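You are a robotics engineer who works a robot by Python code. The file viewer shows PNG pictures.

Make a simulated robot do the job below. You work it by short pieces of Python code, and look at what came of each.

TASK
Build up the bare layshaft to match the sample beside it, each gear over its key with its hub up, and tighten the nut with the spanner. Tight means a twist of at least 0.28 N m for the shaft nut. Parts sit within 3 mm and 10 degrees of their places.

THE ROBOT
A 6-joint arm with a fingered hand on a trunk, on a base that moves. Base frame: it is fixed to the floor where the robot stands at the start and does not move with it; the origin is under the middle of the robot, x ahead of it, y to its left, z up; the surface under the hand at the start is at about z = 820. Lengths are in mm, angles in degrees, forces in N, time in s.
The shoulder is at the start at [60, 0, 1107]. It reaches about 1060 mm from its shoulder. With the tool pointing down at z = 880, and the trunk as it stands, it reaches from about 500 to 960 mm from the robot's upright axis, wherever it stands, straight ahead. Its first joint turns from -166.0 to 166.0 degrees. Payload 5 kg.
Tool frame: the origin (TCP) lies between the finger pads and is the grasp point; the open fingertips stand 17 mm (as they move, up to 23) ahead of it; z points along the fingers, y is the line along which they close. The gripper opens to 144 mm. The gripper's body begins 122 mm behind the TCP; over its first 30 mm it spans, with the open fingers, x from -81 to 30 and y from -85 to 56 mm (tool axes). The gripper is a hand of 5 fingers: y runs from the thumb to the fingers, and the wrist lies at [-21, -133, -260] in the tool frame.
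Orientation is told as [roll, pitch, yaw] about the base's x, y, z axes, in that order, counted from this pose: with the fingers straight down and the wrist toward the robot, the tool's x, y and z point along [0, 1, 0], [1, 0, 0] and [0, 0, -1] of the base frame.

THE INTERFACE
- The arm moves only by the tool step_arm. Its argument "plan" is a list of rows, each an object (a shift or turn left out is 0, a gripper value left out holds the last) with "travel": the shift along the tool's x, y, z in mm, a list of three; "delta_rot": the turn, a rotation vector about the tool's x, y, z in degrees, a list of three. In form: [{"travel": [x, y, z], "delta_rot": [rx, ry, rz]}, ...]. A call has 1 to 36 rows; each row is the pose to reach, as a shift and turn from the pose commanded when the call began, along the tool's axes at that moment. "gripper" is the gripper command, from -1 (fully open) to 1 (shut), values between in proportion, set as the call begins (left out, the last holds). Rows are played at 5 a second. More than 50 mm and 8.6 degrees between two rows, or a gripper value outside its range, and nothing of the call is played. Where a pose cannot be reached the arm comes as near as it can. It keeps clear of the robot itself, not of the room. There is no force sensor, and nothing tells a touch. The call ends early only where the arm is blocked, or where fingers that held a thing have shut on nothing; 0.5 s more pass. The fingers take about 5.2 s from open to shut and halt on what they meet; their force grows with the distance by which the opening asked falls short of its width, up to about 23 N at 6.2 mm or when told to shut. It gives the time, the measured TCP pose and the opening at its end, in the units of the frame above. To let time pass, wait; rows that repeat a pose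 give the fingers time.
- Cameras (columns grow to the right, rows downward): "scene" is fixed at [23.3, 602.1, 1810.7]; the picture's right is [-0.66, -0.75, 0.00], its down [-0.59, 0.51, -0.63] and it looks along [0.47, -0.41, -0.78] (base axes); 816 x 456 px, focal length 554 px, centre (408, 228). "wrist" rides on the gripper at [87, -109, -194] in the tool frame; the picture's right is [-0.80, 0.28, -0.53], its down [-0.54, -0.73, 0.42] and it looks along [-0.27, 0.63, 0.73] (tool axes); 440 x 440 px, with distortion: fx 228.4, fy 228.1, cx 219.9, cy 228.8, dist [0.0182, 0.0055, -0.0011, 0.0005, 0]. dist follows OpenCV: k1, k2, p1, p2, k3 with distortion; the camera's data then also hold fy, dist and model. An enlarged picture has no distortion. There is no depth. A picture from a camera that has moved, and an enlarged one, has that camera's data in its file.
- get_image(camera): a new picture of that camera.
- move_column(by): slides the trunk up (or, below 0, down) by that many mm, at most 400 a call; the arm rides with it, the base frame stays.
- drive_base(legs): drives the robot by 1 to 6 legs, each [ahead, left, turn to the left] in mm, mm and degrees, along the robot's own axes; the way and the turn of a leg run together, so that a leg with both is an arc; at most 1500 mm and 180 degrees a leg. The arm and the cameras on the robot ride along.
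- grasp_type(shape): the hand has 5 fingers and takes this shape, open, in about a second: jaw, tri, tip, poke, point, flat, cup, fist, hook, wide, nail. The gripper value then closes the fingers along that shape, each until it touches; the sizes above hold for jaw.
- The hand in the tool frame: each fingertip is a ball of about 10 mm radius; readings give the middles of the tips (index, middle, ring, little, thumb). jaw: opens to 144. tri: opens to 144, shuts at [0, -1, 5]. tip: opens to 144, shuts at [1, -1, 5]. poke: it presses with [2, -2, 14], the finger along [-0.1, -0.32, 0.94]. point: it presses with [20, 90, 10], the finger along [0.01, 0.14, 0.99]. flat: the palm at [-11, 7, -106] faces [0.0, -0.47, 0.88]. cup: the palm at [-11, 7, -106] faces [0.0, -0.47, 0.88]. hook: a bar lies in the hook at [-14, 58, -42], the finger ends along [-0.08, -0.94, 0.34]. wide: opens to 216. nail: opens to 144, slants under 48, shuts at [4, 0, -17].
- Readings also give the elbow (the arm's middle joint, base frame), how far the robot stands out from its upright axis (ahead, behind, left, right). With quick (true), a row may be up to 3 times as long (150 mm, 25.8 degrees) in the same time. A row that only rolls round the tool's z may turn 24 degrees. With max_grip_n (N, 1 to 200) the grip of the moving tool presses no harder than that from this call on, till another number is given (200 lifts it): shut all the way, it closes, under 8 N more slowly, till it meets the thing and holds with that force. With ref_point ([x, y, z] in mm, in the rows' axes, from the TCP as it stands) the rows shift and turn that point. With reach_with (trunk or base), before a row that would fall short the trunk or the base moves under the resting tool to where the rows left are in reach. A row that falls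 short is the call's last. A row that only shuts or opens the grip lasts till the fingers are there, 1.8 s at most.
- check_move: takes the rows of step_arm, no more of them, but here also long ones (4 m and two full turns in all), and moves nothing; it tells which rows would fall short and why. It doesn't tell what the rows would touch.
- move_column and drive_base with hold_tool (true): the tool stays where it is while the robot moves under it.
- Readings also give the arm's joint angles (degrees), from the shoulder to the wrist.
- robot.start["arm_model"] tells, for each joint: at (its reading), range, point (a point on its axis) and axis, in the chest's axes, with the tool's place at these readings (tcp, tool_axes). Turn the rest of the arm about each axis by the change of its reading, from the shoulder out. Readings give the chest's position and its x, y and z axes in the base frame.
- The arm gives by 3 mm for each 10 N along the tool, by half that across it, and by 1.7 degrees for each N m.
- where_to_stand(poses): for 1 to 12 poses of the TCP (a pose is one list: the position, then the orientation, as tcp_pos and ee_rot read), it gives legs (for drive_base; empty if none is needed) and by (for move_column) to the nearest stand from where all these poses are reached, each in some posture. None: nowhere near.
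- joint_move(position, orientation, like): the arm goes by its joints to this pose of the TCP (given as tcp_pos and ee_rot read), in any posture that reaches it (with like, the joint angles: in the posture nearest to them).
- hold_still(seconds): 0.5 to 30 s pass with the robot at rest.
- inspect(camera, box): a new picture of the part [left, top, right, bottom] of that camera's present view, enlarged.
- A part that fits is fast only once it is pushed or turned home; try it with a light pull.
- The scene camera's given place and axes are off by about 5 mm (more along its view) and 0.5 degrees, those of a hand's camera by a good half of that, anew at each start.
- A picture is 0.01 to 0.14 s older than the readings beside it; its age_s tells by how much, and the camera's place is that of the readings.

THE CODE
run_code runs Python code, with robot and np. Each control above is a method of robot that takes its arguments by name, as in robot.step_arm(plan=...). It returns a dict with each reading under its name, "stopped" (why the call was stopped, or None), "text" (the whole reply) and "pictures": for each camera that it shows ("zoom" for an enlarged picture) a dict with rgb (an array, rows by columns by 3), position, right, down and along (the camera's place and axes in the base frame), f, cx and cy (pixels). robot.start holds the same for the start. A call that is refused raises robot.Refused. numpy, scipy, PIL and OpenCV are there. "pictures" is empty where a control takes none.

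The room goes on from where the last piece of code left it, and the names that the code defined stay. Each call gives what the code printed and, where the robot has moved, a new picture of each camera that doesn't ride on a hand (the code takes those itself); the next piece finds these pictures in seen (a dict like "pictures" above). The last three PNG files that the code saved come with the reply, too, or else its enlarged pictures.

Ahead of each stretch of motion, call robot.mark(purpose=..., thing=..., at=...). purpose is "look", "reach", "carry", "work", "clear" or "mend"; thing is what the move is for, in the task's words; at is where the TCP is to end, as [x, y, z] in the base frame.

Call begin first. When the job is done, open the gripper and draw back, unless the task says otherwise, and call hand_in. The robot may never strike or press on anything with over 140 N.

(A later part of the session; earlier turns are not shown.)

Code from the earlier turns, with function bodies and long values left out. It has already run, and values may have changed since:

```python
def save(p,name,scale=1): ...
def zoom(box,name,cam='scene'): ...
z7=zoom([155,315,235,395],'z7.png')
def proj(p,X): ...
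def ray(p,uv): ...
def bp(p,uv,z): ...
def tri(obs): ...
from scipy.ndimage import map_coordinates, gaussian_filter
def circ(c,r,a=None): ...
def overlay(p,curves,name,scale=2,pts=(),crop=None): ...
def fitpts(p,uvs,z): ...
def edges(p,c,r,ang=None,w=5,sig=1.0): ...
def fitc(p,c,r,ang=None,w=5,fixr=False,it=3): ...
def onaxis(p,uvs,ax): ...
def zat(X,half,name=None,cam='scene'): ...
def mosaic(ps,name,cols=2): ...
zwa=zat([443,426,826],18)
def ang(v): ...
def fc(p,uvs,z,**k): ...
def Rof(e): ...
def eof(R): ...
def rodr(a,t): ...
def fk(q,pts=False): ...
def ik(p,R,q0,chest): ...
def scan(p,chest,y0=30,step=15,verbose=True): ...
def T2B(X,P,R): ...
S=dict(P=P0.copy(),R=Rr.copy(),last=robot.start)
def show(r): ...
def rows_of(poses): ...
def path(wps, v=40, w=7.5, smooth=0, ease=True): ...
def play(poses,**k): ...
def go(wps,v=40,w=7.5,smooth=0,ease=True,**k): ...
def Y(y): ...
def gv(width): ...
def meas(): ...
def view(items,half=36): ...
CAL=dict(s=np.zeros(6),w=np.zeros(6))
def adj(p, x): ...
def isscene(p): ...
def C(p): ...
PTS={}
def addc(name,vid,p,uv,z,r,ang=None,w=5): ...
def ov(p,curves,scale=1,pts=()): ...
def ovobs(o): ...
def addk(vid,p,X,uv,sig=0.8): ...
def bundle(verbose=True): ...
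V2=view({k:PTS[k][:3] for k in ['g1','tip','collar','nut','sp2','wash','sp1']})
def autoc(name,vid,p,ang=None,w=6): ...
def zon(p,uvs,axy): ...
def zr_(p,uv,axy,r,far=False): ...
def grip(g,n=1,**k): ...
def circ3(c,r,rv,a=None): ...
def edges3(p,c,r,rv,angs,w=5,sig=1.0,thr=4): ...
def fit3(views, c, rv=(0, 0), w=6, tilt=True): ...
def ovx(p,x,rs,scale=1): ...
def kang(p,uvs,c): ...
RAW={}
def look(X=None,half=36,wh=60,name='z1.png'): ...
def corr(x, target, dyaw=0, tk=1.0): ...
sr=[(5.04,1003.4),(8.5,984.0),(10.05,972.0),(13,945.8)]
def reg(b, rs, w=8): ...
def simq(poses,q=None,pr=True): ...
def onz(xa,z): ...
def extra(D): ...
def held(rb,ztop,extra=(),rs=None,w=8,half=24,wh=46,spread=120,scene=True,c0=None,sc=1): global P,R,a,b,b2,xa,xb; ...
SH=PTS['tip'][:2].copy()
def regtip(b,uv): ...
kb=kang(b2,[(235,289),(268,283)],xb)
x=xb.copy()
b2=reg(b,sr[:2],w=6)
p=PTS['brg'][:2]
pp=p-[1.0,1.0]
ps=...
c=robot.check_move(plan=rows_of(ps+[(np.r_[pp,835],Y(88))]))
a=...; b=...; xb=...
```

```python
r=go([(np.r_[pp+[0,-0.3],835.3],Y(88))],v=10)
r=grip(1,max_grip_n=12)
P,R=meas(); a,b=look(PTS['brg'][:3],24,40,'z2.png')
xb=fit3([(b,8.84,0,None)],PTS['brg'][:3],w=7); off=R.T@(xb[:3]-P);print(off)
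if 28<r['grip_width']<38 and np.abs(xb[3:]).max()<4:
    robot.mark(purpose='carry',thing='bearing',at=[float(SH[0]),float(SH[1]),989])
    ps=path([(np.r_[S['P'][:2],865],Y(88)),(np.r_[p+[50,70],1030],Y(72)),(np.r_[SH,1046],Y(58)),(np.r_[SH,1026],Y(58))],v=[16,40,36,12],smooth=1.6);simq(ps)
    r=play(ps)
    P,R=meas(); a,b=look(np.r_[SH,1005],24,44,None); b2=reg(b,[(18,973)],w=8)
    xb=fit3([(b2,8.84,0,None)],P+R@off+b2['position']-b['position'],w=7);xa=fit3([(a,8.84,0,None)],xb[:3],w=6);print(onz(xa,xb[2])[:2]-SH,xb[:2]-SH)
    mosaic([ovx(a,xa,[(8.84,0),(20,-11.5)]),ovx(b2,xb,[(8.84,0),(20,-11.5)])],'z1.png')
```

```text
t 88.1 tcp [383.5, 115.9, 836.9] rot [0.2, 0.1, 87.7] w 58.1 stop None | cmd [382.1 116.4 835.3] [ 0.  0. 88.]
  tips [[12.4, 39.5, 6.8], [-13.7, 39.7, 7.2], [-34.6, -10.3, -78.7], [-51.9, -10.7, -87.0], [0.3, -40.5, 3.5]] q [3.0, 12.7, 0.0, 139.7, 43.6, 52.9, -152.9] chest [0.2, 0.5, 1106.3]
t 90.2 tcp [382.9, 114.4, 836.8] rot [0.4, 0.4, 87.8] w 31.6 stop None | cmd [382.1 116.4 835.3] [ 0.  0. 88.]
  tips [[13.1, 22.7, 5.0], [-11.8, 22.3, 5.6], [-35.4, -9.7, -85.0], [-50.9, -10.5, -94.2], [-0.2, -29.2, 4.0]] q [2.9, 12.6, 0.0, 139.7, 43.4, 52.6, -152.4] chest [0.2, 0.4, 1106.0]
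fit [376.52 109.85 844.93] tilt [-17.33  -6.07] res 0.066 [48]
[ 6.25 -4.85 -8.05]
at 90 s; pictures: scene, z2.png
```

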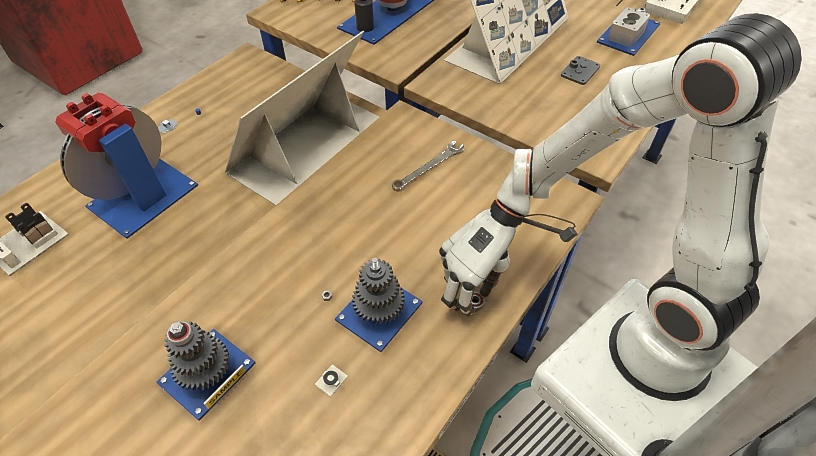

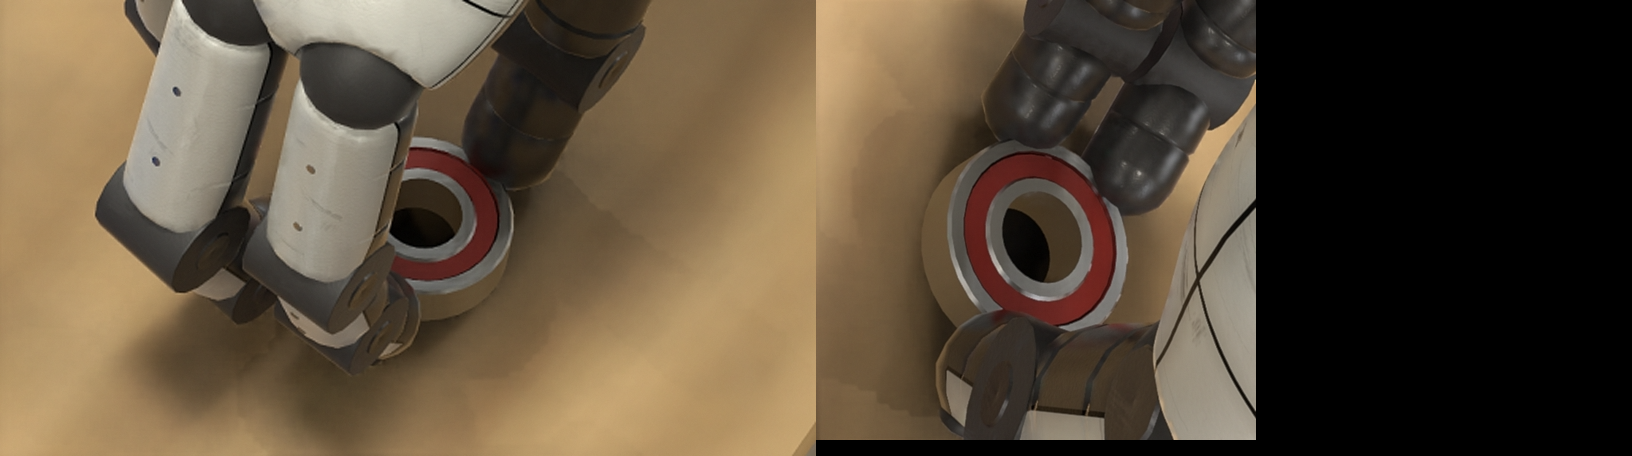

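```python
xb=fit3([(b,8.84,0,None)],bp(b,(225,238),831.6),w=4); print(R.T@(xb[:3]-P))
robot.mark(purpose='carry',thing='bearing',at=[float(SH[0]),float(SH[1]),989])
r=go([(np.r_[S['P'][:2],850],Y(88))],v=8)
P,R=meas(); a,b=look(P+R@np.array([0,0,5]),24,40,None)
xb=fit3([(b,8.84,0,None)],P+R@np.array([0,-1,5]),w=8); off=R.T@(xb[:3]-P);print(off)
mosaic([ovx(q,xb,[(8.84,0),(20,-11.5)]) for q in (a,b)],'z1.png')
```

```text
fit [382.81 113.49 830.87] tilt [ 0.24 -0.21] res 0.047 [90]
[ 0.02 -0.87  5.94]
t 91.3 tcp [383.1, 116.1, 850.7] rot [0.2, 0.1, 87.9] w 30.8 stop None | cmd [382.1 116.4 850. ] [ 0.  0. 88.]
  tips [[13.1, 22.7, 5.0], [-12.2, 23.1, 5.2], [-34.9, -6.5, -93.1], [-53.6, -7.5, -99.7], [-0.2, -29.2, 4.0]] q [3.0, 10.4, 0.0, 139.8, 41.4, 54.3, -150.8] chest [0.5, 0.6, 1106.0]
fit [373.37 104.13 865.45] tilt [-6.33 -5.19] res 0.06 [68]
[  9.33 -12.35 -14.7 ]
at 91 s; pictures: scene, z1.png
```

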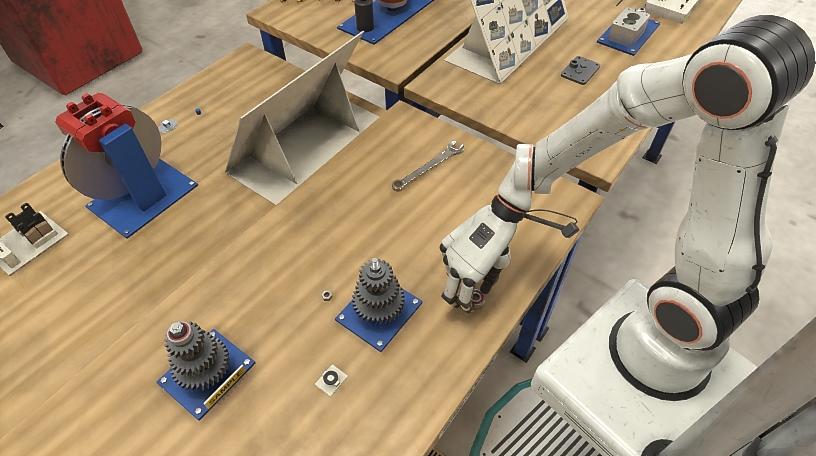

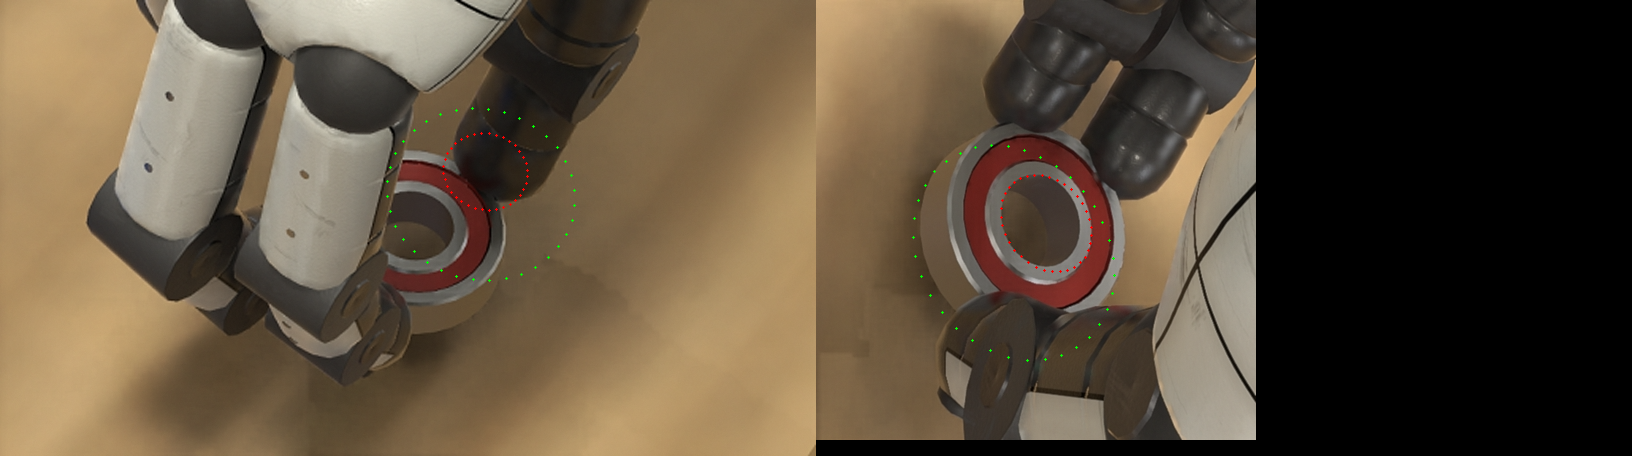

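```python
xb=fit3([(b,8.84,0,None)],bp(b,(224,221),845),w=4); off=R.T@(xb[:3]-P);print(off)
def incam(b,X): return np.array([b['right'],b['down'],b['along']])@(X[:3]-b['position'])
def fromcam(b,c): return np.array([b['right'],b['down'],b['along']]).T@c+b['position']
cc=incam(b,xb)
if np.abs(xb[3:]).max()<4 and off[2]<8:
    ps=path([(np.r_[p+[10,14],920],Y(84)),(np.r_[p+[50,70],1030],Y(72)),(np.r_[SH,1046],Y(58)),(np.r_[SH,1027],Y(58))],v=[30,36,32,12],smooth=1.8);simq(ps)
    r=play(ps)
    P,R=meas(); a,b=look(np.r_[SH,1005],24,44,None); b2=reg(b,[(18,973)],w=8)
    xb=fit3([(b2,8.84,0,None)],fromcam(b2,cc),w=4);xa=fit3([(a,8.84,0,None)],xb[:3],w=6);print(onz(xa,xb[2])[:2]-SH,xb[:2]-SH,incam(b2,xb)-cc)
    mosaic([ovx(a,xa,[(8.84,0),(20,-11.5)]),ovx(b2,xb,[(8.84,0),(20,-11.5)])],'z1.png')
```

```text
fit [381.62 115.03 844.66] tilt [1.05 1.19] res 0.025 [90]
[ 1.42 -1.11  6.04]
n 13 err 0.0 maxstep [4. 4. 0. 3. 3. 5. 9.] min [ -21.   -9.    0.  120.   26.   41. -151.] max [  3.  10.   0. 140.  41.  60. -74.] end [-21.  -0.   0. 120.  28.  41. -75.]
t 94.5 tcp [498.6, 276.0, 1026.0] rot [0.0, 0.0, 58.1] w 30.8 stop None | cmd [ 497.3  275.6 1027. ] [ 0.  0. 58.]
  tips [[13.1, 22.7, 5.0], [-12.2, 23.1, 5.2], [-34.9, -6.5, -93.1], [-53.6, -7.5, -99.7], [-0.2, -29.2, 4.0]] q [-21.5, 0.0, 0.0, 120.3, 28.6, 40.4, -74.8] chest [0.5, 1.0, 1106.0]
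fit [ 498.22  274.65 1003.98] tilt [0. 0.] res 0.055 [35]
fit [ 496.77  275.91 1020.54] tilt [1.6  0.34] res 0.029 [90]
fit [ 495.26  277.   1022.86] tilt [1.78 0.6 ] res 0.009 [84]
[-0.67  0.44] [-0.55  0.31] [ 0.01 -0.08 -0.3 ]
at 94 s; pictures: scene, z1.png
```

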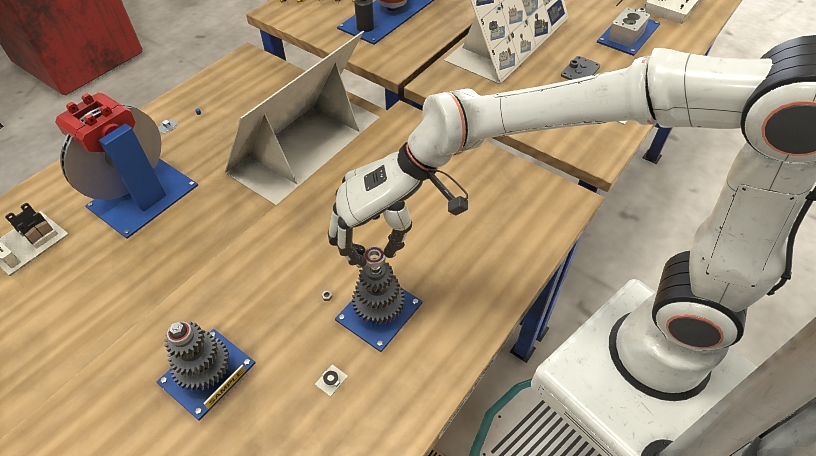

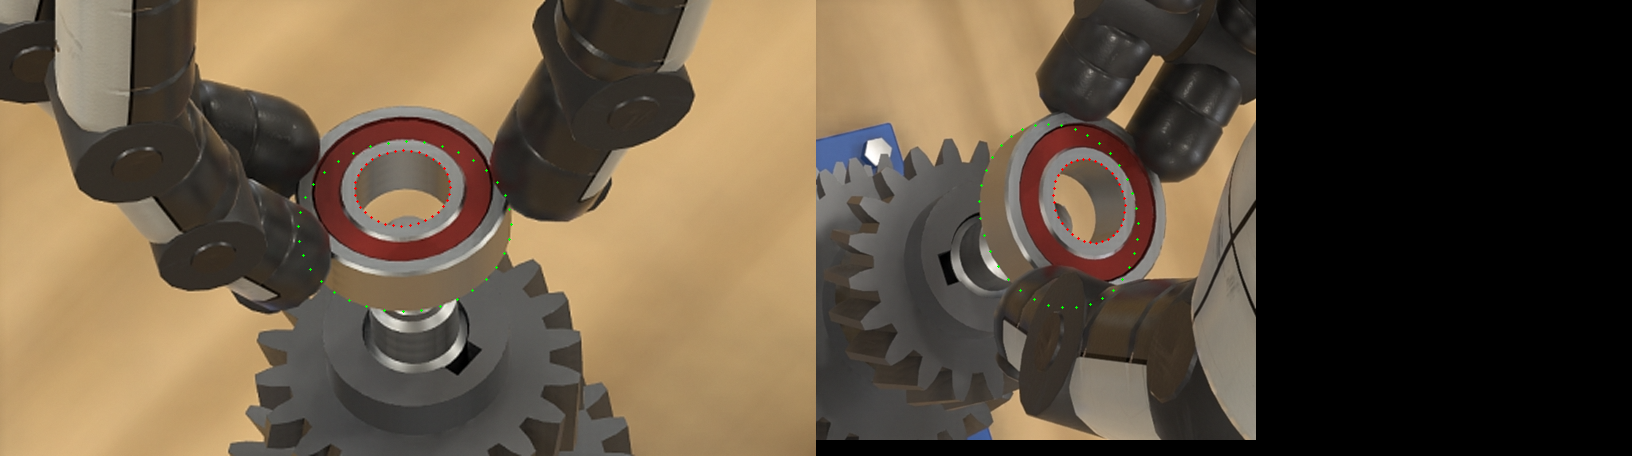

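```python
x=np.r_[(onz(xa,xb[2])+xb[:3])/2,(xa[3:]+xb[3:])/2]
r=go([corr(x,np.r_[SH,1006+12]),corr(x,np.r_[SH,988.5+12])],v=[3,7])
def held2(rb,z,extra=()):
    global a,b,b2,xa,xb,P,R
    P,R=meas(); a,b=look(np.r_[SH,z],20,38,None)
    xb=fit3([(b,rb,0,None)],fromcam(b,cc),w=4)
    b2=regtip(b,proj(b,np.r_[SH,1003.4])[0]); xb[:3]+=b2['position']-b['position']
    xa=fit3([(a,rb,0,None)],xb[:3],w=5);print(onz(xa,xb[2])[:2]-SH,xb[:2]-SH,incam(b2,xb)-cc)
    tipc=circ(np.r_[SH,1003.4],5.04,np.arange(0,360,15))
    mosaic([ov(a,[circ3(xa[:3],rb,[xa[3],xa[4],0],np.arange(0,360,10)),tipc]),ov(b2,[circ3(xb[:3],rb,[xb[3],xb[4],0],np.arange(0,360,10)),tipc])],'z1.png')
    return np.r_[(onz(xa,xb[2])+xb[:3])/2,(xa[3:]+xb[3:])/2]
x=held2(8.84,1000)
```

```text
t 95.7 tcp [498.8, 276.1, 1005.5] rot [-1.3, 1.1, 58.0] w 30.6 stop None | cmd [ 497.9  275.4 1007. ] [-1.3  1.2 58. ]
  tips [[11.8, 24.5, 6.2], [-13.1, 23.2, 4.4], [-36.1, -6.1, -93.6], [-53.6, -7.5, -99.7], [0.7, -28.9, 4.1]] q [-22.4, 1.4, 0.0, 121.4, 28.7, 37.0, -74.0] chest [0.4, 1.3, 1105.4]
fit [497.82 274.16 998.54] tilt [-1.81 -1.33] res 0.008 [90]
fit [ 486.48  271.88 1018.84] tilt [0. 0.] res 0.115 [47]
fit [519.3  264.54 962.93] tilt [  6.41 -19.3 ] res 0.07 [47]
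[5.75 0.21] [6.06 0.61] [ 0.   -0.22  0.79]
at 96 s; pictures: scene, z1.png
```

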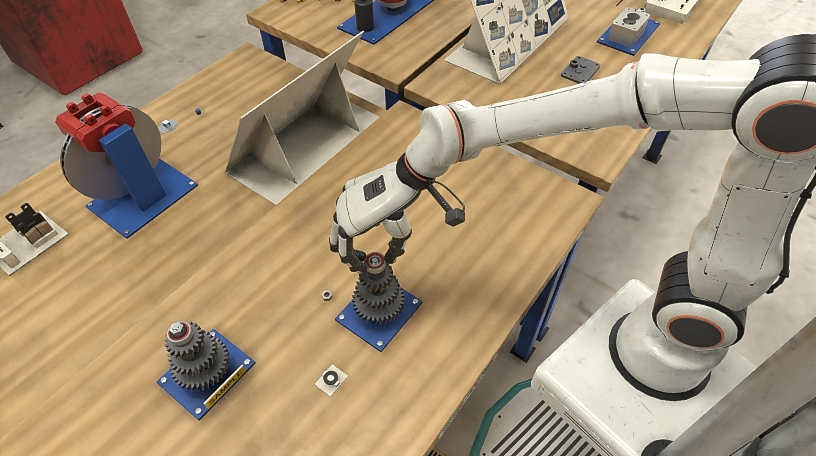

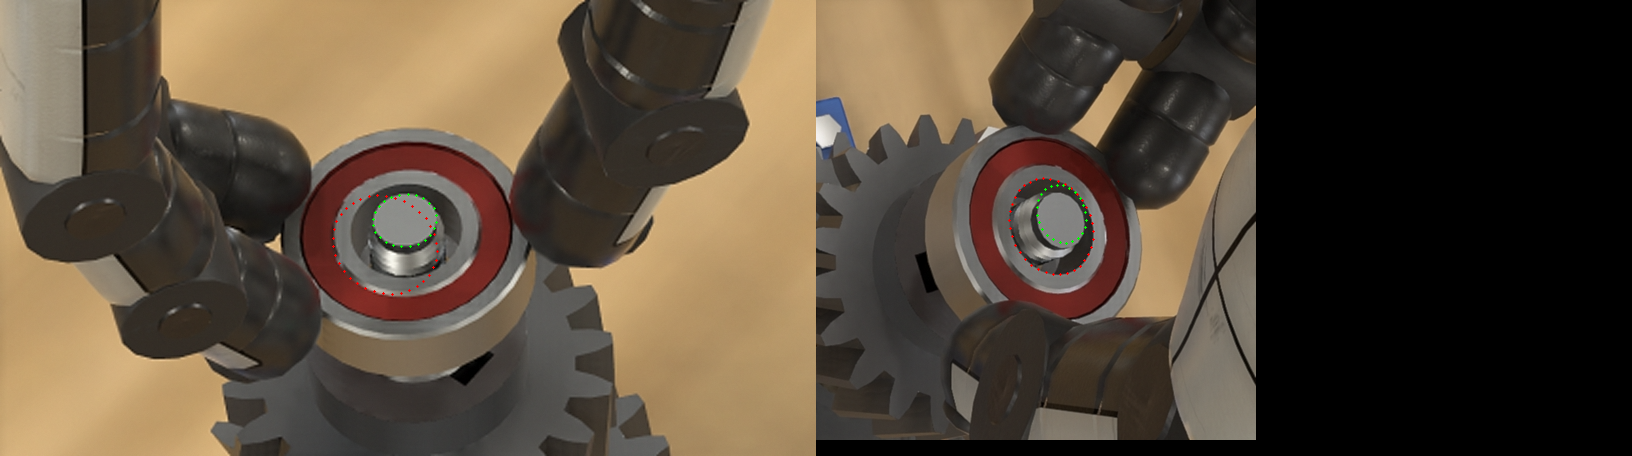

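```python
def hough(p,c,r,angs=None,rad=14,rv=(0,0)):
    # best pixel shift of a projected circle, by summed edge strength along its normal
    g=gaussian_filter(np.asarray(p['rgb']).astype(float).mean(2),1.0); gy,gx=np.gradient(g)
    angs=np.arange(0,360,5) if angs is None else np.array(angs); rv=[rv[0],rv[1],0]
    U=proj(p,circ3(c,r,rv,angs)); T=proj(p,circ3(c,r,rv,angs+.5))-U; T/=np.linalg.norm(T,axis=1)[:,None]
    s=np.arange(-rad,rad+.1,1.0); dx,dy=np.meshgrid(s,s); X=U[:,0,None,None]+dx-.5; Yy=U[:,1,None,None]+dy-.5
    v=map_coordinates(gx,[Yy,X],order=1)*T[:,1,None,None]-map_coordinates(gy,[Yy,X],order=1)*T[:,0,None,None]
    sc=np.sqrt(np.abs(v)).sum(0); k=np.unravel_index(sc.argmax(),sc.shape)
    return proj(p,c)[0]+[dx[k],dy[k]]
print(hough(b,np.r_[SH,1003.4],5.04),proj(b,np.r_[SH,1003.4]))
b2=regtip(b,(244,220))
xb=fit3([(b2,8.84,0,None)],fromcam(b2,cc),w=4)
xa=fit3([(a,8.84,0,None)],bp(a,hough(a,xb[:3],8.84),xb[2]),w=4);print(onz(xa,xb[2])[:2]-SH,xb[:2]-SH)
x=fit3([(a,8.84,0,None),(b2,8.84,0,None)],xb[:3],w=4)
mosaic([ovx(a,xa,[(8.84,0),(20,-11.5)]),ovx(b2,xb,[(8.84,0),(20,-11.5)])],'z1.png')
```

```text
[244.83 219.85] [[246.83 211.85]]
fit [ 497.23  274.27 1002.5 ] tilt [0. 0.] res 0.039 [87]
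fit [498.21 275.58 998.99] tilt [-1.81 -1.33] res 0.008 [90]
fit [499.07 274.27 997.57] tilt [-2.19 -1.58] res 0.036 [83]
[ 0.93 -0.75] [ 0.9  -0.02]
fit [ 497.52  275.33 1000.12] tilt [-2.28 -1.14] res 0.046 [84, 90]
at 96 s; pictures: z1.png
```

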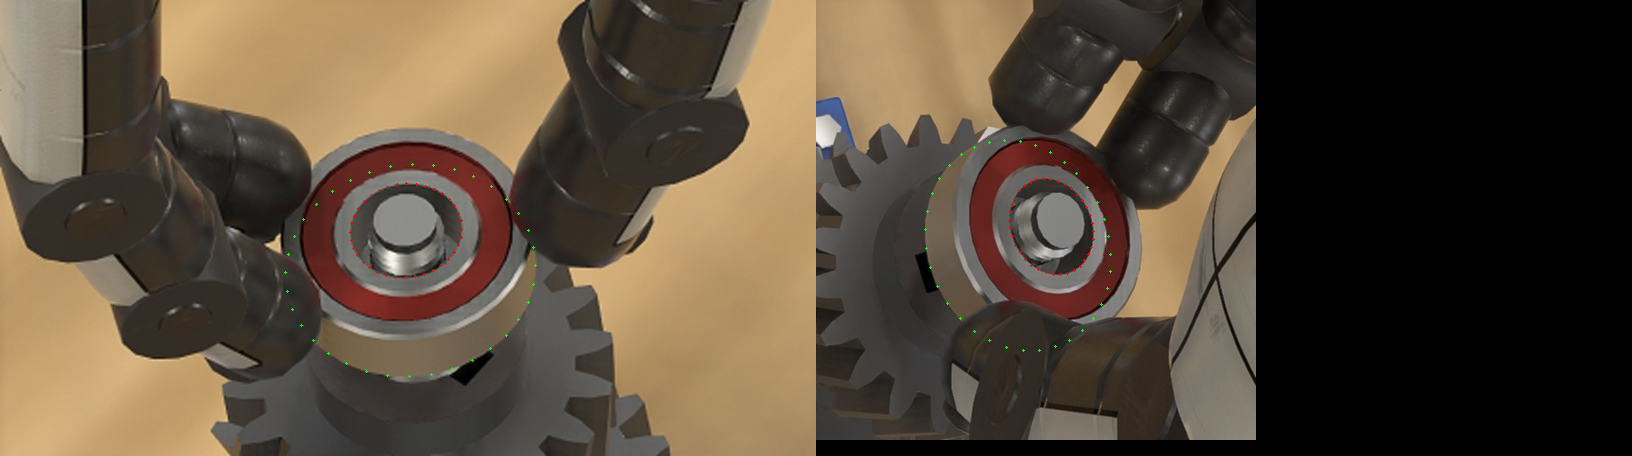

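```python
x=np.r_[497.7,275.3,999.7,-2.1,-1.3]
r=go([corr(x,np.r_[SH,998],0,0.8),corr(x,np.r_[SH,984.3],0,0.8)],v=[1.5,3.5])
P,R=meas(); a,b=look(np.r_[SH,988],20,38,None); b2=regtip(b,hough(b,np.r_[SH,1003.4],5.04))
mosaic([ovx(q,np.r_[SH,985,0,0],[(8.84,0),(20,-11.5),(19.3,0)],2) for q in (a,b2)],'z1.png',1)
```

```text
t 97.4 tcp [498.0, 277.0, 991.1] rot [0.5, 0.5, 57.9] w 30.2 stop None | cmd [497.6 275.5 991.6] [ 0.5  0.3 58. ]
  tips [[12.2, 23.2, 5.9], [-13.5, 21.5, 5.4], [-36.1, -6.1, -93.6], [-53.6, -7.5, -99.7], [-0.1, -28.5, 3.9]] q [-21.3, 3.3, 0.0, 122.0, 34.0, 36.9, -79.0] chest [0.3, 1.2, 1105.4]
fit [ 496.51  275.75 1001.94] tilt [0. 0.] res 0.046 [84]
at 97 s; pictures: scene, z1.png
```

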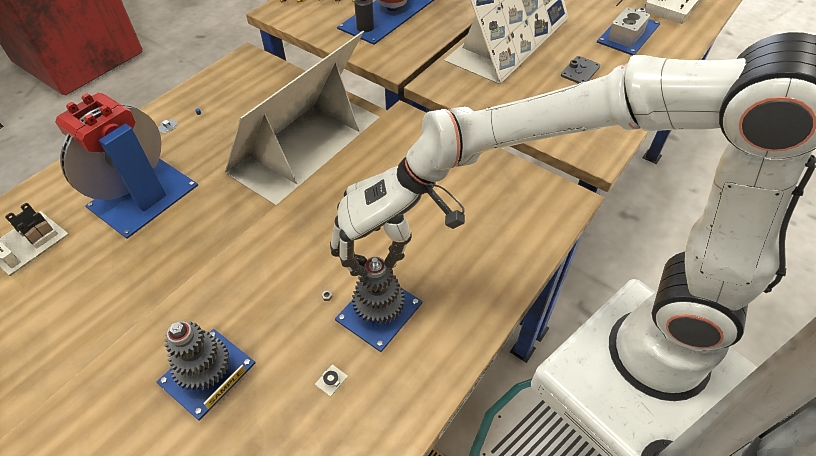

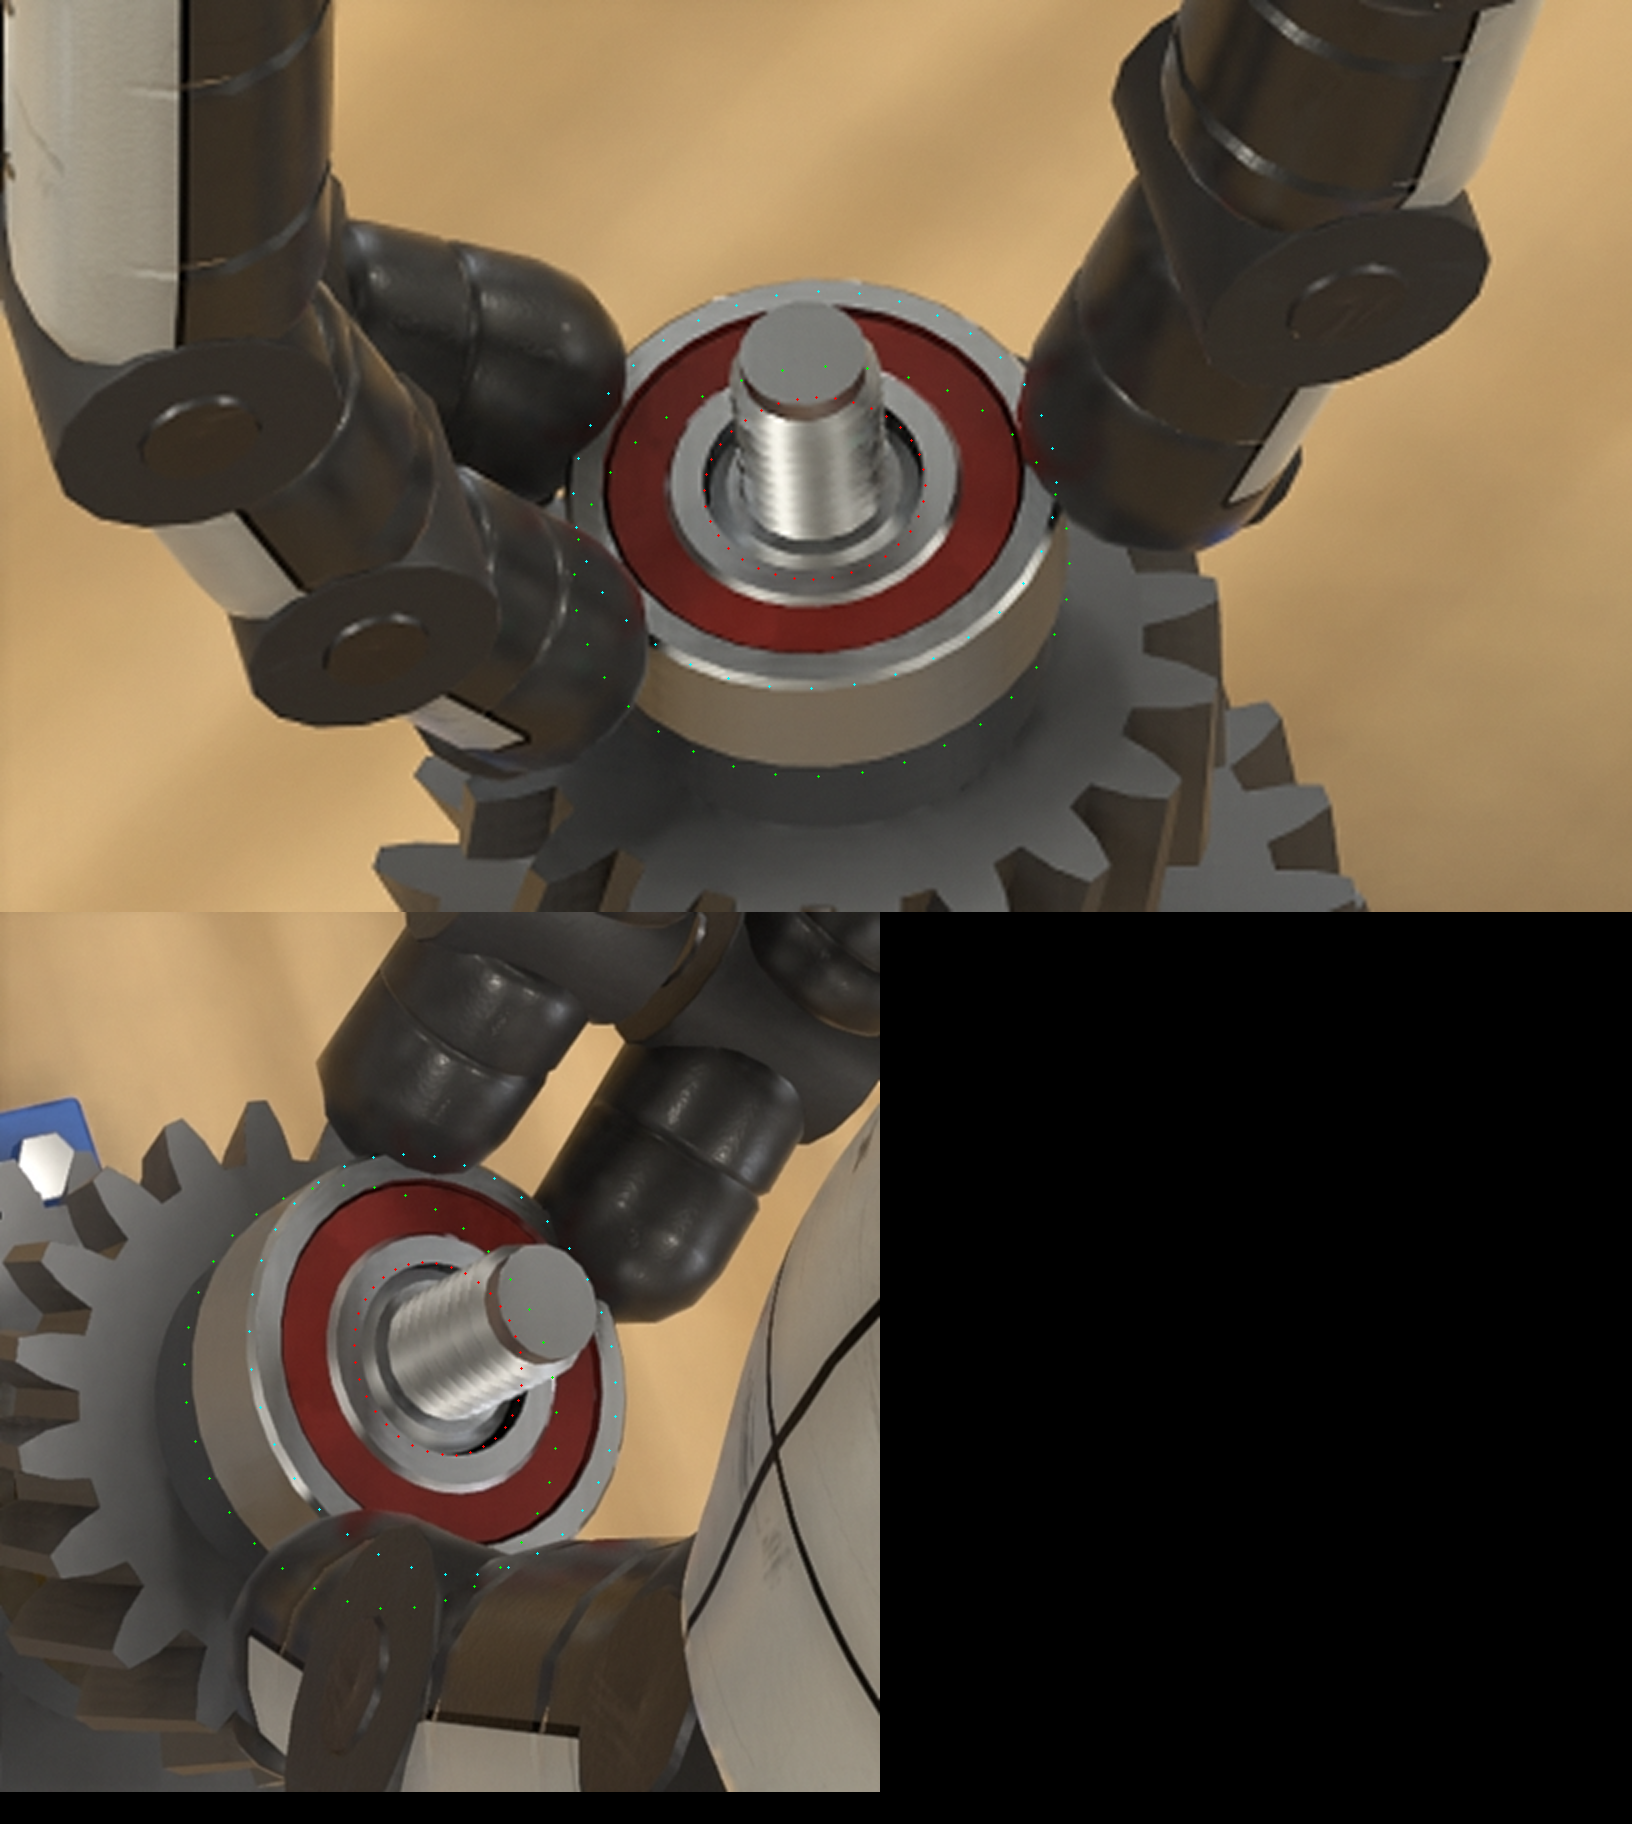

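```python
def zfit(p,r_,z0,an,axy=None):
    axy=SH if axy is None else axy
    c=bp(p,hough(p,np.r_[axy,z0],r_,an,rad=10),z0); c,rr,e,n=fitc(p,c,r_,an,w=3,fixr=True)
    o=p['position'];d=c-o;t=np.dot(axy-o[:2],d[:2])/np.dot(d[:2],d[:2]);return o+t*d-np.r_[axy,0]
print('before',zfit(a,20,974,np.arange(110,215,3)))
robot.mark(purpose='work',thing='bearing',at=[float(SH[0]),float(SH[1]),989.5])
r=go([(S['P']-[0,0,2.2],S['R'])],v=1.5)
a=C(zat(np.r_[SH-[0,9],988],20));print('pressed',zfit(a,20,974,np.arange(110,215,3)))
robot.mark(purpose='clear',thing='bearing',at=[float(SH[0]),float(SH[1]),1040])
r=grip(gv(48))
a=C(zat(np.r_[SH-[0,9],988],20));print('free',zfit(a,20,974,np.arange(110,215,3)))
q=C(zwa);W=PTS['wash']
print(W,fitpts(q,[(304,230),(494,215),(408,133),(390,311)],W[2]))
q2=C(V2['wash'])
for n,u1,u2 in [('ridge far a',(289,187),(288,298)),('ridge far b',(333,138),(306,278)),('ridge near a',(470,323),(186,183)),('ridge near b',(514,271),(167,201)),('plate',(197,305),(254,352))]:
    print(n,tri([(q,u1),(q2,u2)]))
for n,u1,u2 in [('ridge far a',(333,138),(288,298)),('ridge far b',(289,187),(306,278)),('ridge near a',(514,271),(167,201)),('ridge near b',(470,323),(186,183)),('plate',(418,55),(254,352))]:
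    print(n,tri([(q,u1),(q2,u2)]))
mosaic([a,V2['wash']],'z1.png')
```

```text
before [  0.04   0.05 974.98]
t 98.1 tcp [497.8, 277.0, 990.7] rot [0.4, 0.4, 57.9] w 30.3 stop None | cmd [497.6 275.5 989.4] [ 0.5  0.3 58. ]
  tips [[12.2, 23.2, 5.9], [-13.5, 21.5, 5.4], [-36.1, -6.1, -93.6], [-53.6, -7.5, -99.7], [-0.1, -28.5, 3.9]] q [-21.3, 3.3, 0.0, 122.1, 34.2, 36.7, -79.2] chest [0.2, 1.1, 1105.5]
pressed [ -0.03  -0.05 974.77]
t 99.6 tcp [499.5, 276.8, 988.3] rot [0.5, 0.5, 57.9] w 48.8 stop None | cmd [497.6 275.5 989.4] [ 0.5  0.3 58. ]
  tips [[13.0, 34.3, 5.5], [-12.4, 34.9, 5.1], [-36.1, -9.3, -79.8], [-51.3, -10.8, -89.4], [-1.5, -36.3, 3.6]] q [-21.3, 3.4, 0.0, 122.2, 34.4, 36.6, -79.4] chest [0.3, 1.2, 1105.4]
free [ -0.09  -0.13 974.75]
[442.44 438.02 833.64   6.55] (array([442.3 , 437.92, 833.64]), np.float64(13.908314511451644))
ridge far a (array([460.02, 444.34, 823.93]), [np.float64(1.9088003758485672), np.float64(1.9088003758485772)])
ridge far b (array([461.11, 438.74, 834.08]), [np.float64(2.175100991314873), np.float64(2.1751009913147668)])
ridge near a (array([424.42, 439.21, 830.53]), [np.float64(0.46493376961201455), np.float64(0.46493376961216876)])
ridge near b (array([426.89, 429.36, 829.64]), [np.float64(0.4299732285542789), np.float64(0.4299732285543575)])
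plate (array([458.38, 457.08, 797.83]), [np.float64(9.987607053312033), np.float64(9.987607053312177)])
ridge far a (array([461.76, 436.64, 828.38]), [np.float64(0.06602377166247149), np.float64(0.06602377166235668)])
ridge far b (array([459.37, 446.46, 829.75]), [np.float64(0.25299983781891505), np.float64(0.2529998378188763)])
ridge near a (array([426.89, 429.36, 829.64]), [np.float64(0.4299732285542789), np.float64(0.4299732285543575)])
ridge near b (array([424.42, 439.21, 830.53]), [np.float64(0.46493376961201455), np.float64(0.46493376961216876)])
plate (array([467.16, 418.14, 822.06]), [np.float64(0.38651611049173307), np.float64(0.3865161104917116)])
at 100 s; pictures: scene, z1.png
```

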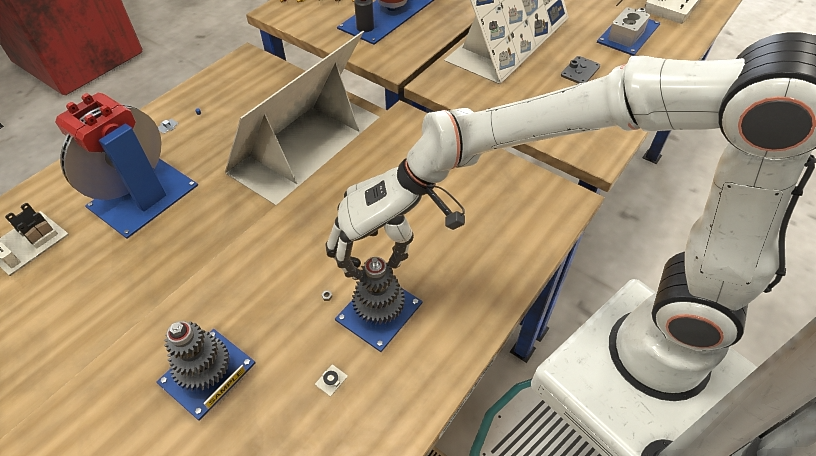

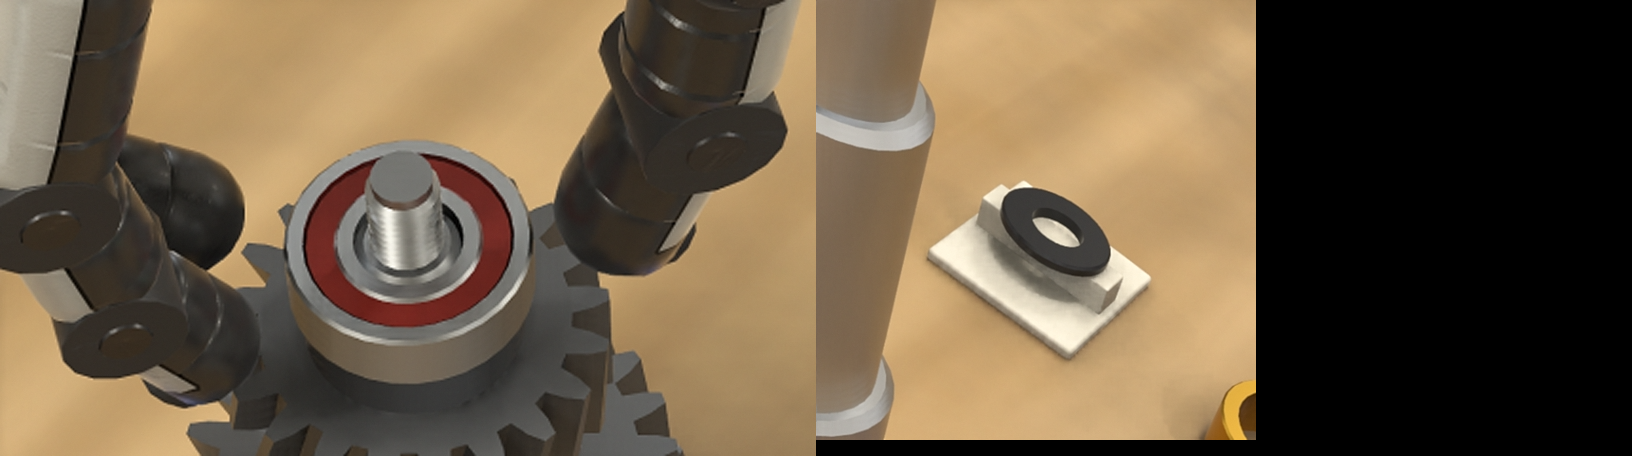

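```python
# compare with the sample
zS=C(zat([608,597,988],20)); cS=bp(zS,hough(zS,bp(C(z7),(297,66),1003.4),5.04,rad=8),1003.4); cS=fitc(zS,cS,5.04,w=3)[0]; print('sample tip',cS, 'own',fitc(a,np.r_[SH,1003.4],5.04,w=3)[0])
print('sample bearing',zfit(zS,20,974,np.arange(140,240,3),cS[:2]))
p=PTS['wash'][:2]; yw=98; pp=p-0.5*Y(yw)[:2,1]
robot.mark(purpose='reach',thing='washer',at=[float(p[0]),float(p[1]),837])
ps=path([(np.r_[S['P'][:2],1045],Y(62)),(np.r_[pp+[12,-35],1020],Y(90)),(np.r_[pp,930],Y(yw)),(np.r_[pp,856],Y(yw))],v=[25,40,40,25],smooth=1.6);Q=simq(ps)
r=play(ps,gripper=gv(40))
P,R=meas(); a,b=look(PTS['wash'][:3],24,40,None)
xb=fit3([(b,6.55,0,None)],bp(b,hough(b,PTS['wash'][:3],6.55),833.4),w=3,tilt=False); print(R.T@(xb[:3]-P),R.T@(PTS['wash'][:3]-P))
tp=T2B(S['last']['fingertips'],P,R)
mosaic([ov(q,[circ(PTS['wash'][:3],14,np.arange(0,360,15))],pts=tp) for q in (a,b)],'z1.png',2)
```

```text
sample tip [ 611.23  606.86 1003.4 ] own [ 497.39  275.5  1003.4 ]
sample bearing [  0.     0.02 974.82]
n 13 err 0.0 maxstep [3. 4. 0. 3. 3. 4. 5.] min [ -36.    1.    0.  105.   27.   37. -119.] max [-21.  31.   0. 122.  46.  55. -79.] end [ -36.   31.    0.  106.   46.   45. -119.]
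t 102.7 tcp [442.9, 438.3, 856.5] rot [0.1, 0.0, 98.1] w 39.8 stop None | cmd [442.5 437.5 856. ] [ 0.  0. 98.]
  tips [[12.6, 29.9, 4.7], [-12.2, 30.7, 5.5], [-35.7, -10.2, -78.3], [-51.1, -9.9, -87.8], [0.0, -31.1, 4.1]] q [-36.0, 30.8, 0.0, 106.2, 45.8, 45.5, -119.0] chest [0.6, 1.8, 1105.4]
fit [441.02 435.54 834.34] tilt [-0. -0.] res 0.051 [83]
[ 2.21 -2.47 22.16] [ 0.46 -0.21 22.86]
at 103 s; pictures: scene, z1.png
```

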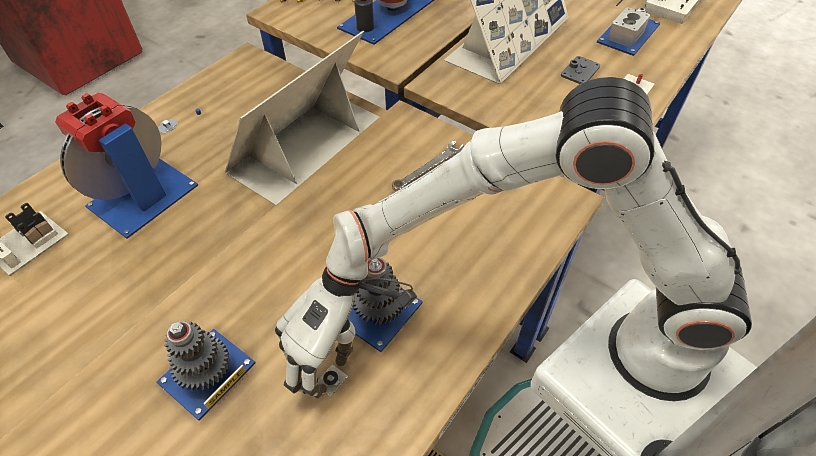

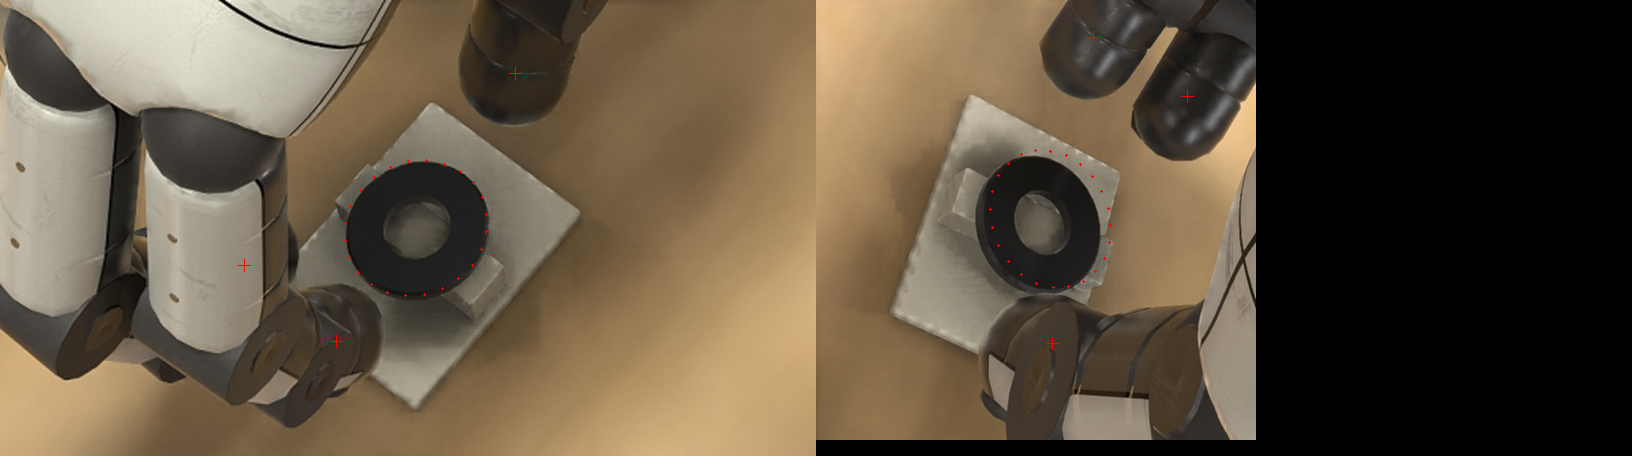

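```python
r=go([(np.r_[S['P'][:2]-[0.6,0.8],836.0],Y(yw))],v=10)
def wfit(b,c):
    c=bp(b,hough(b,c,6.55),c[2]); az=ang(b['position'][:2]-c[:2])
    return fit3([(b,14,0,np.arange(az+100,az+260,4)),(b,6.55,0,np.arange(az-70,az+70,4)),(b,14,-3,np.arange(az-70,az+70,4))],c,w=4)
P,R=meas(); a,b=look(PTS['wash'][:3],20,36,None)
xb=wfit(b,PTS['wash'][:3]); print(R.T@(xb[:3]-P))
CT=dict(position=np.array([87.1,-109.3,-194.1]),right=np.array([-0.7964,0.2839,-0.534]),down=np.array([-0.5425,-0.7255,0.4233]),along=np.array([-0.2673,0.6268,0.7319]))
def intool(b,X): return fromcam(adj(CT,CAL['w']),incam(b,X))
print(intool(b,xb))
tp=T2B(S['last']['fingertips'],P,R)
mosaic([ov(a,[circ(PTS['wash'][:3],14,np.arange(0,360,15))],pts=tp),ovx(b,xb,[(14,0),(6.55,0),(14,-3)])],'z1.png',2)
```

```text
t 103.9 tcp [442.0, 437.5, 838.4] rot [-0.2, -0.3, 98.1] w 41.1 stop None | cmd [441.9 436.7 836. ] [ 0.  0. 98.]
  tips [[12.6, 29.9, 4.7], [-12.0, 28.7, 4.9], [-35.7, -10.2, -78.3], [-51.1, -9.9, -87.8], [0.0, -31.1, 4.1]] q [-35.9, 32.5, 0.0, 106.7, 49.3, 44.2, -122.5] chest [0.2, 1.7, 1105.6]
fit [443.04 439.23 829.99] tilt [-0.66  0.2 ] res 0.051 [40, 35, 34]
[-1.24  1.52  8.42]
[-0.74  2.41  7.97]
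at 104 s; pictures: scene, z1.png
```

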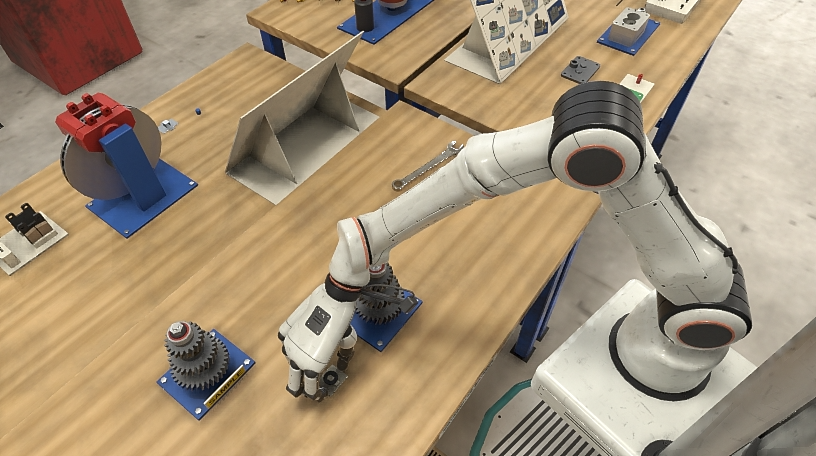

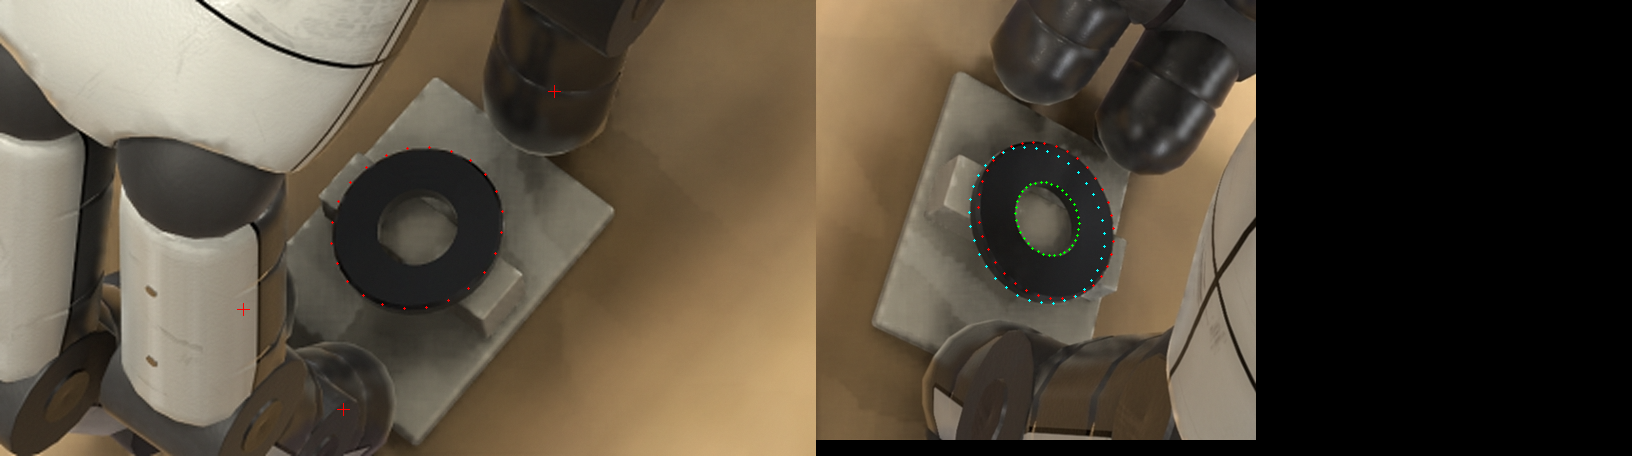

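```python
zz=C(zat([480,290,1020],50)); 
L=fk(np.array(S['last']['joint angles']),True)+np.array(S['last']['chest position']); print(L, fk(np.array(S['last']['joint angles']))[0]+np.array(S['last']['chest position']))
overlay(zz,[],'z1.png',pts=list(L)+[np.r_[SH,1003.4]])
print(np.linalg.norm(L-np.r_[SH,1003.4],axis=1))
X,e=tri([(b,proj(b,xb[:3])[0]),(a,proj(a,wfit(a,PTS['wash'][:3])[:3])[0])]);print(X,e,intool(b,X))
```

```text
[[  59.9     1.7   934.2 ]
 [  59.83    1.65 1105.9 ]
 [ 105.96   35.12 1195.33]
 [ 240.5   132.41 1383.21]
 [ 333.94  200.14 1309.43]
 [ 481.66  307.03 1098.27]
 [ 475.92  349.34 1042.75]] [442.58 438.63 839.32]
[520.71 526.25 497.82 480.33 355.02 101.16  86.28]
fit [449.89 434.79 815.98] tilt [ 0.52 -0.61] res 0.049 [38, 26, 31]
[442.43 437.69 832.6 ] [np.float64(0.3223269164836103), np.float64(0.32232691648378065)] [0.07 0.99 5.35]
at 104 s; pictures: z1.png
```

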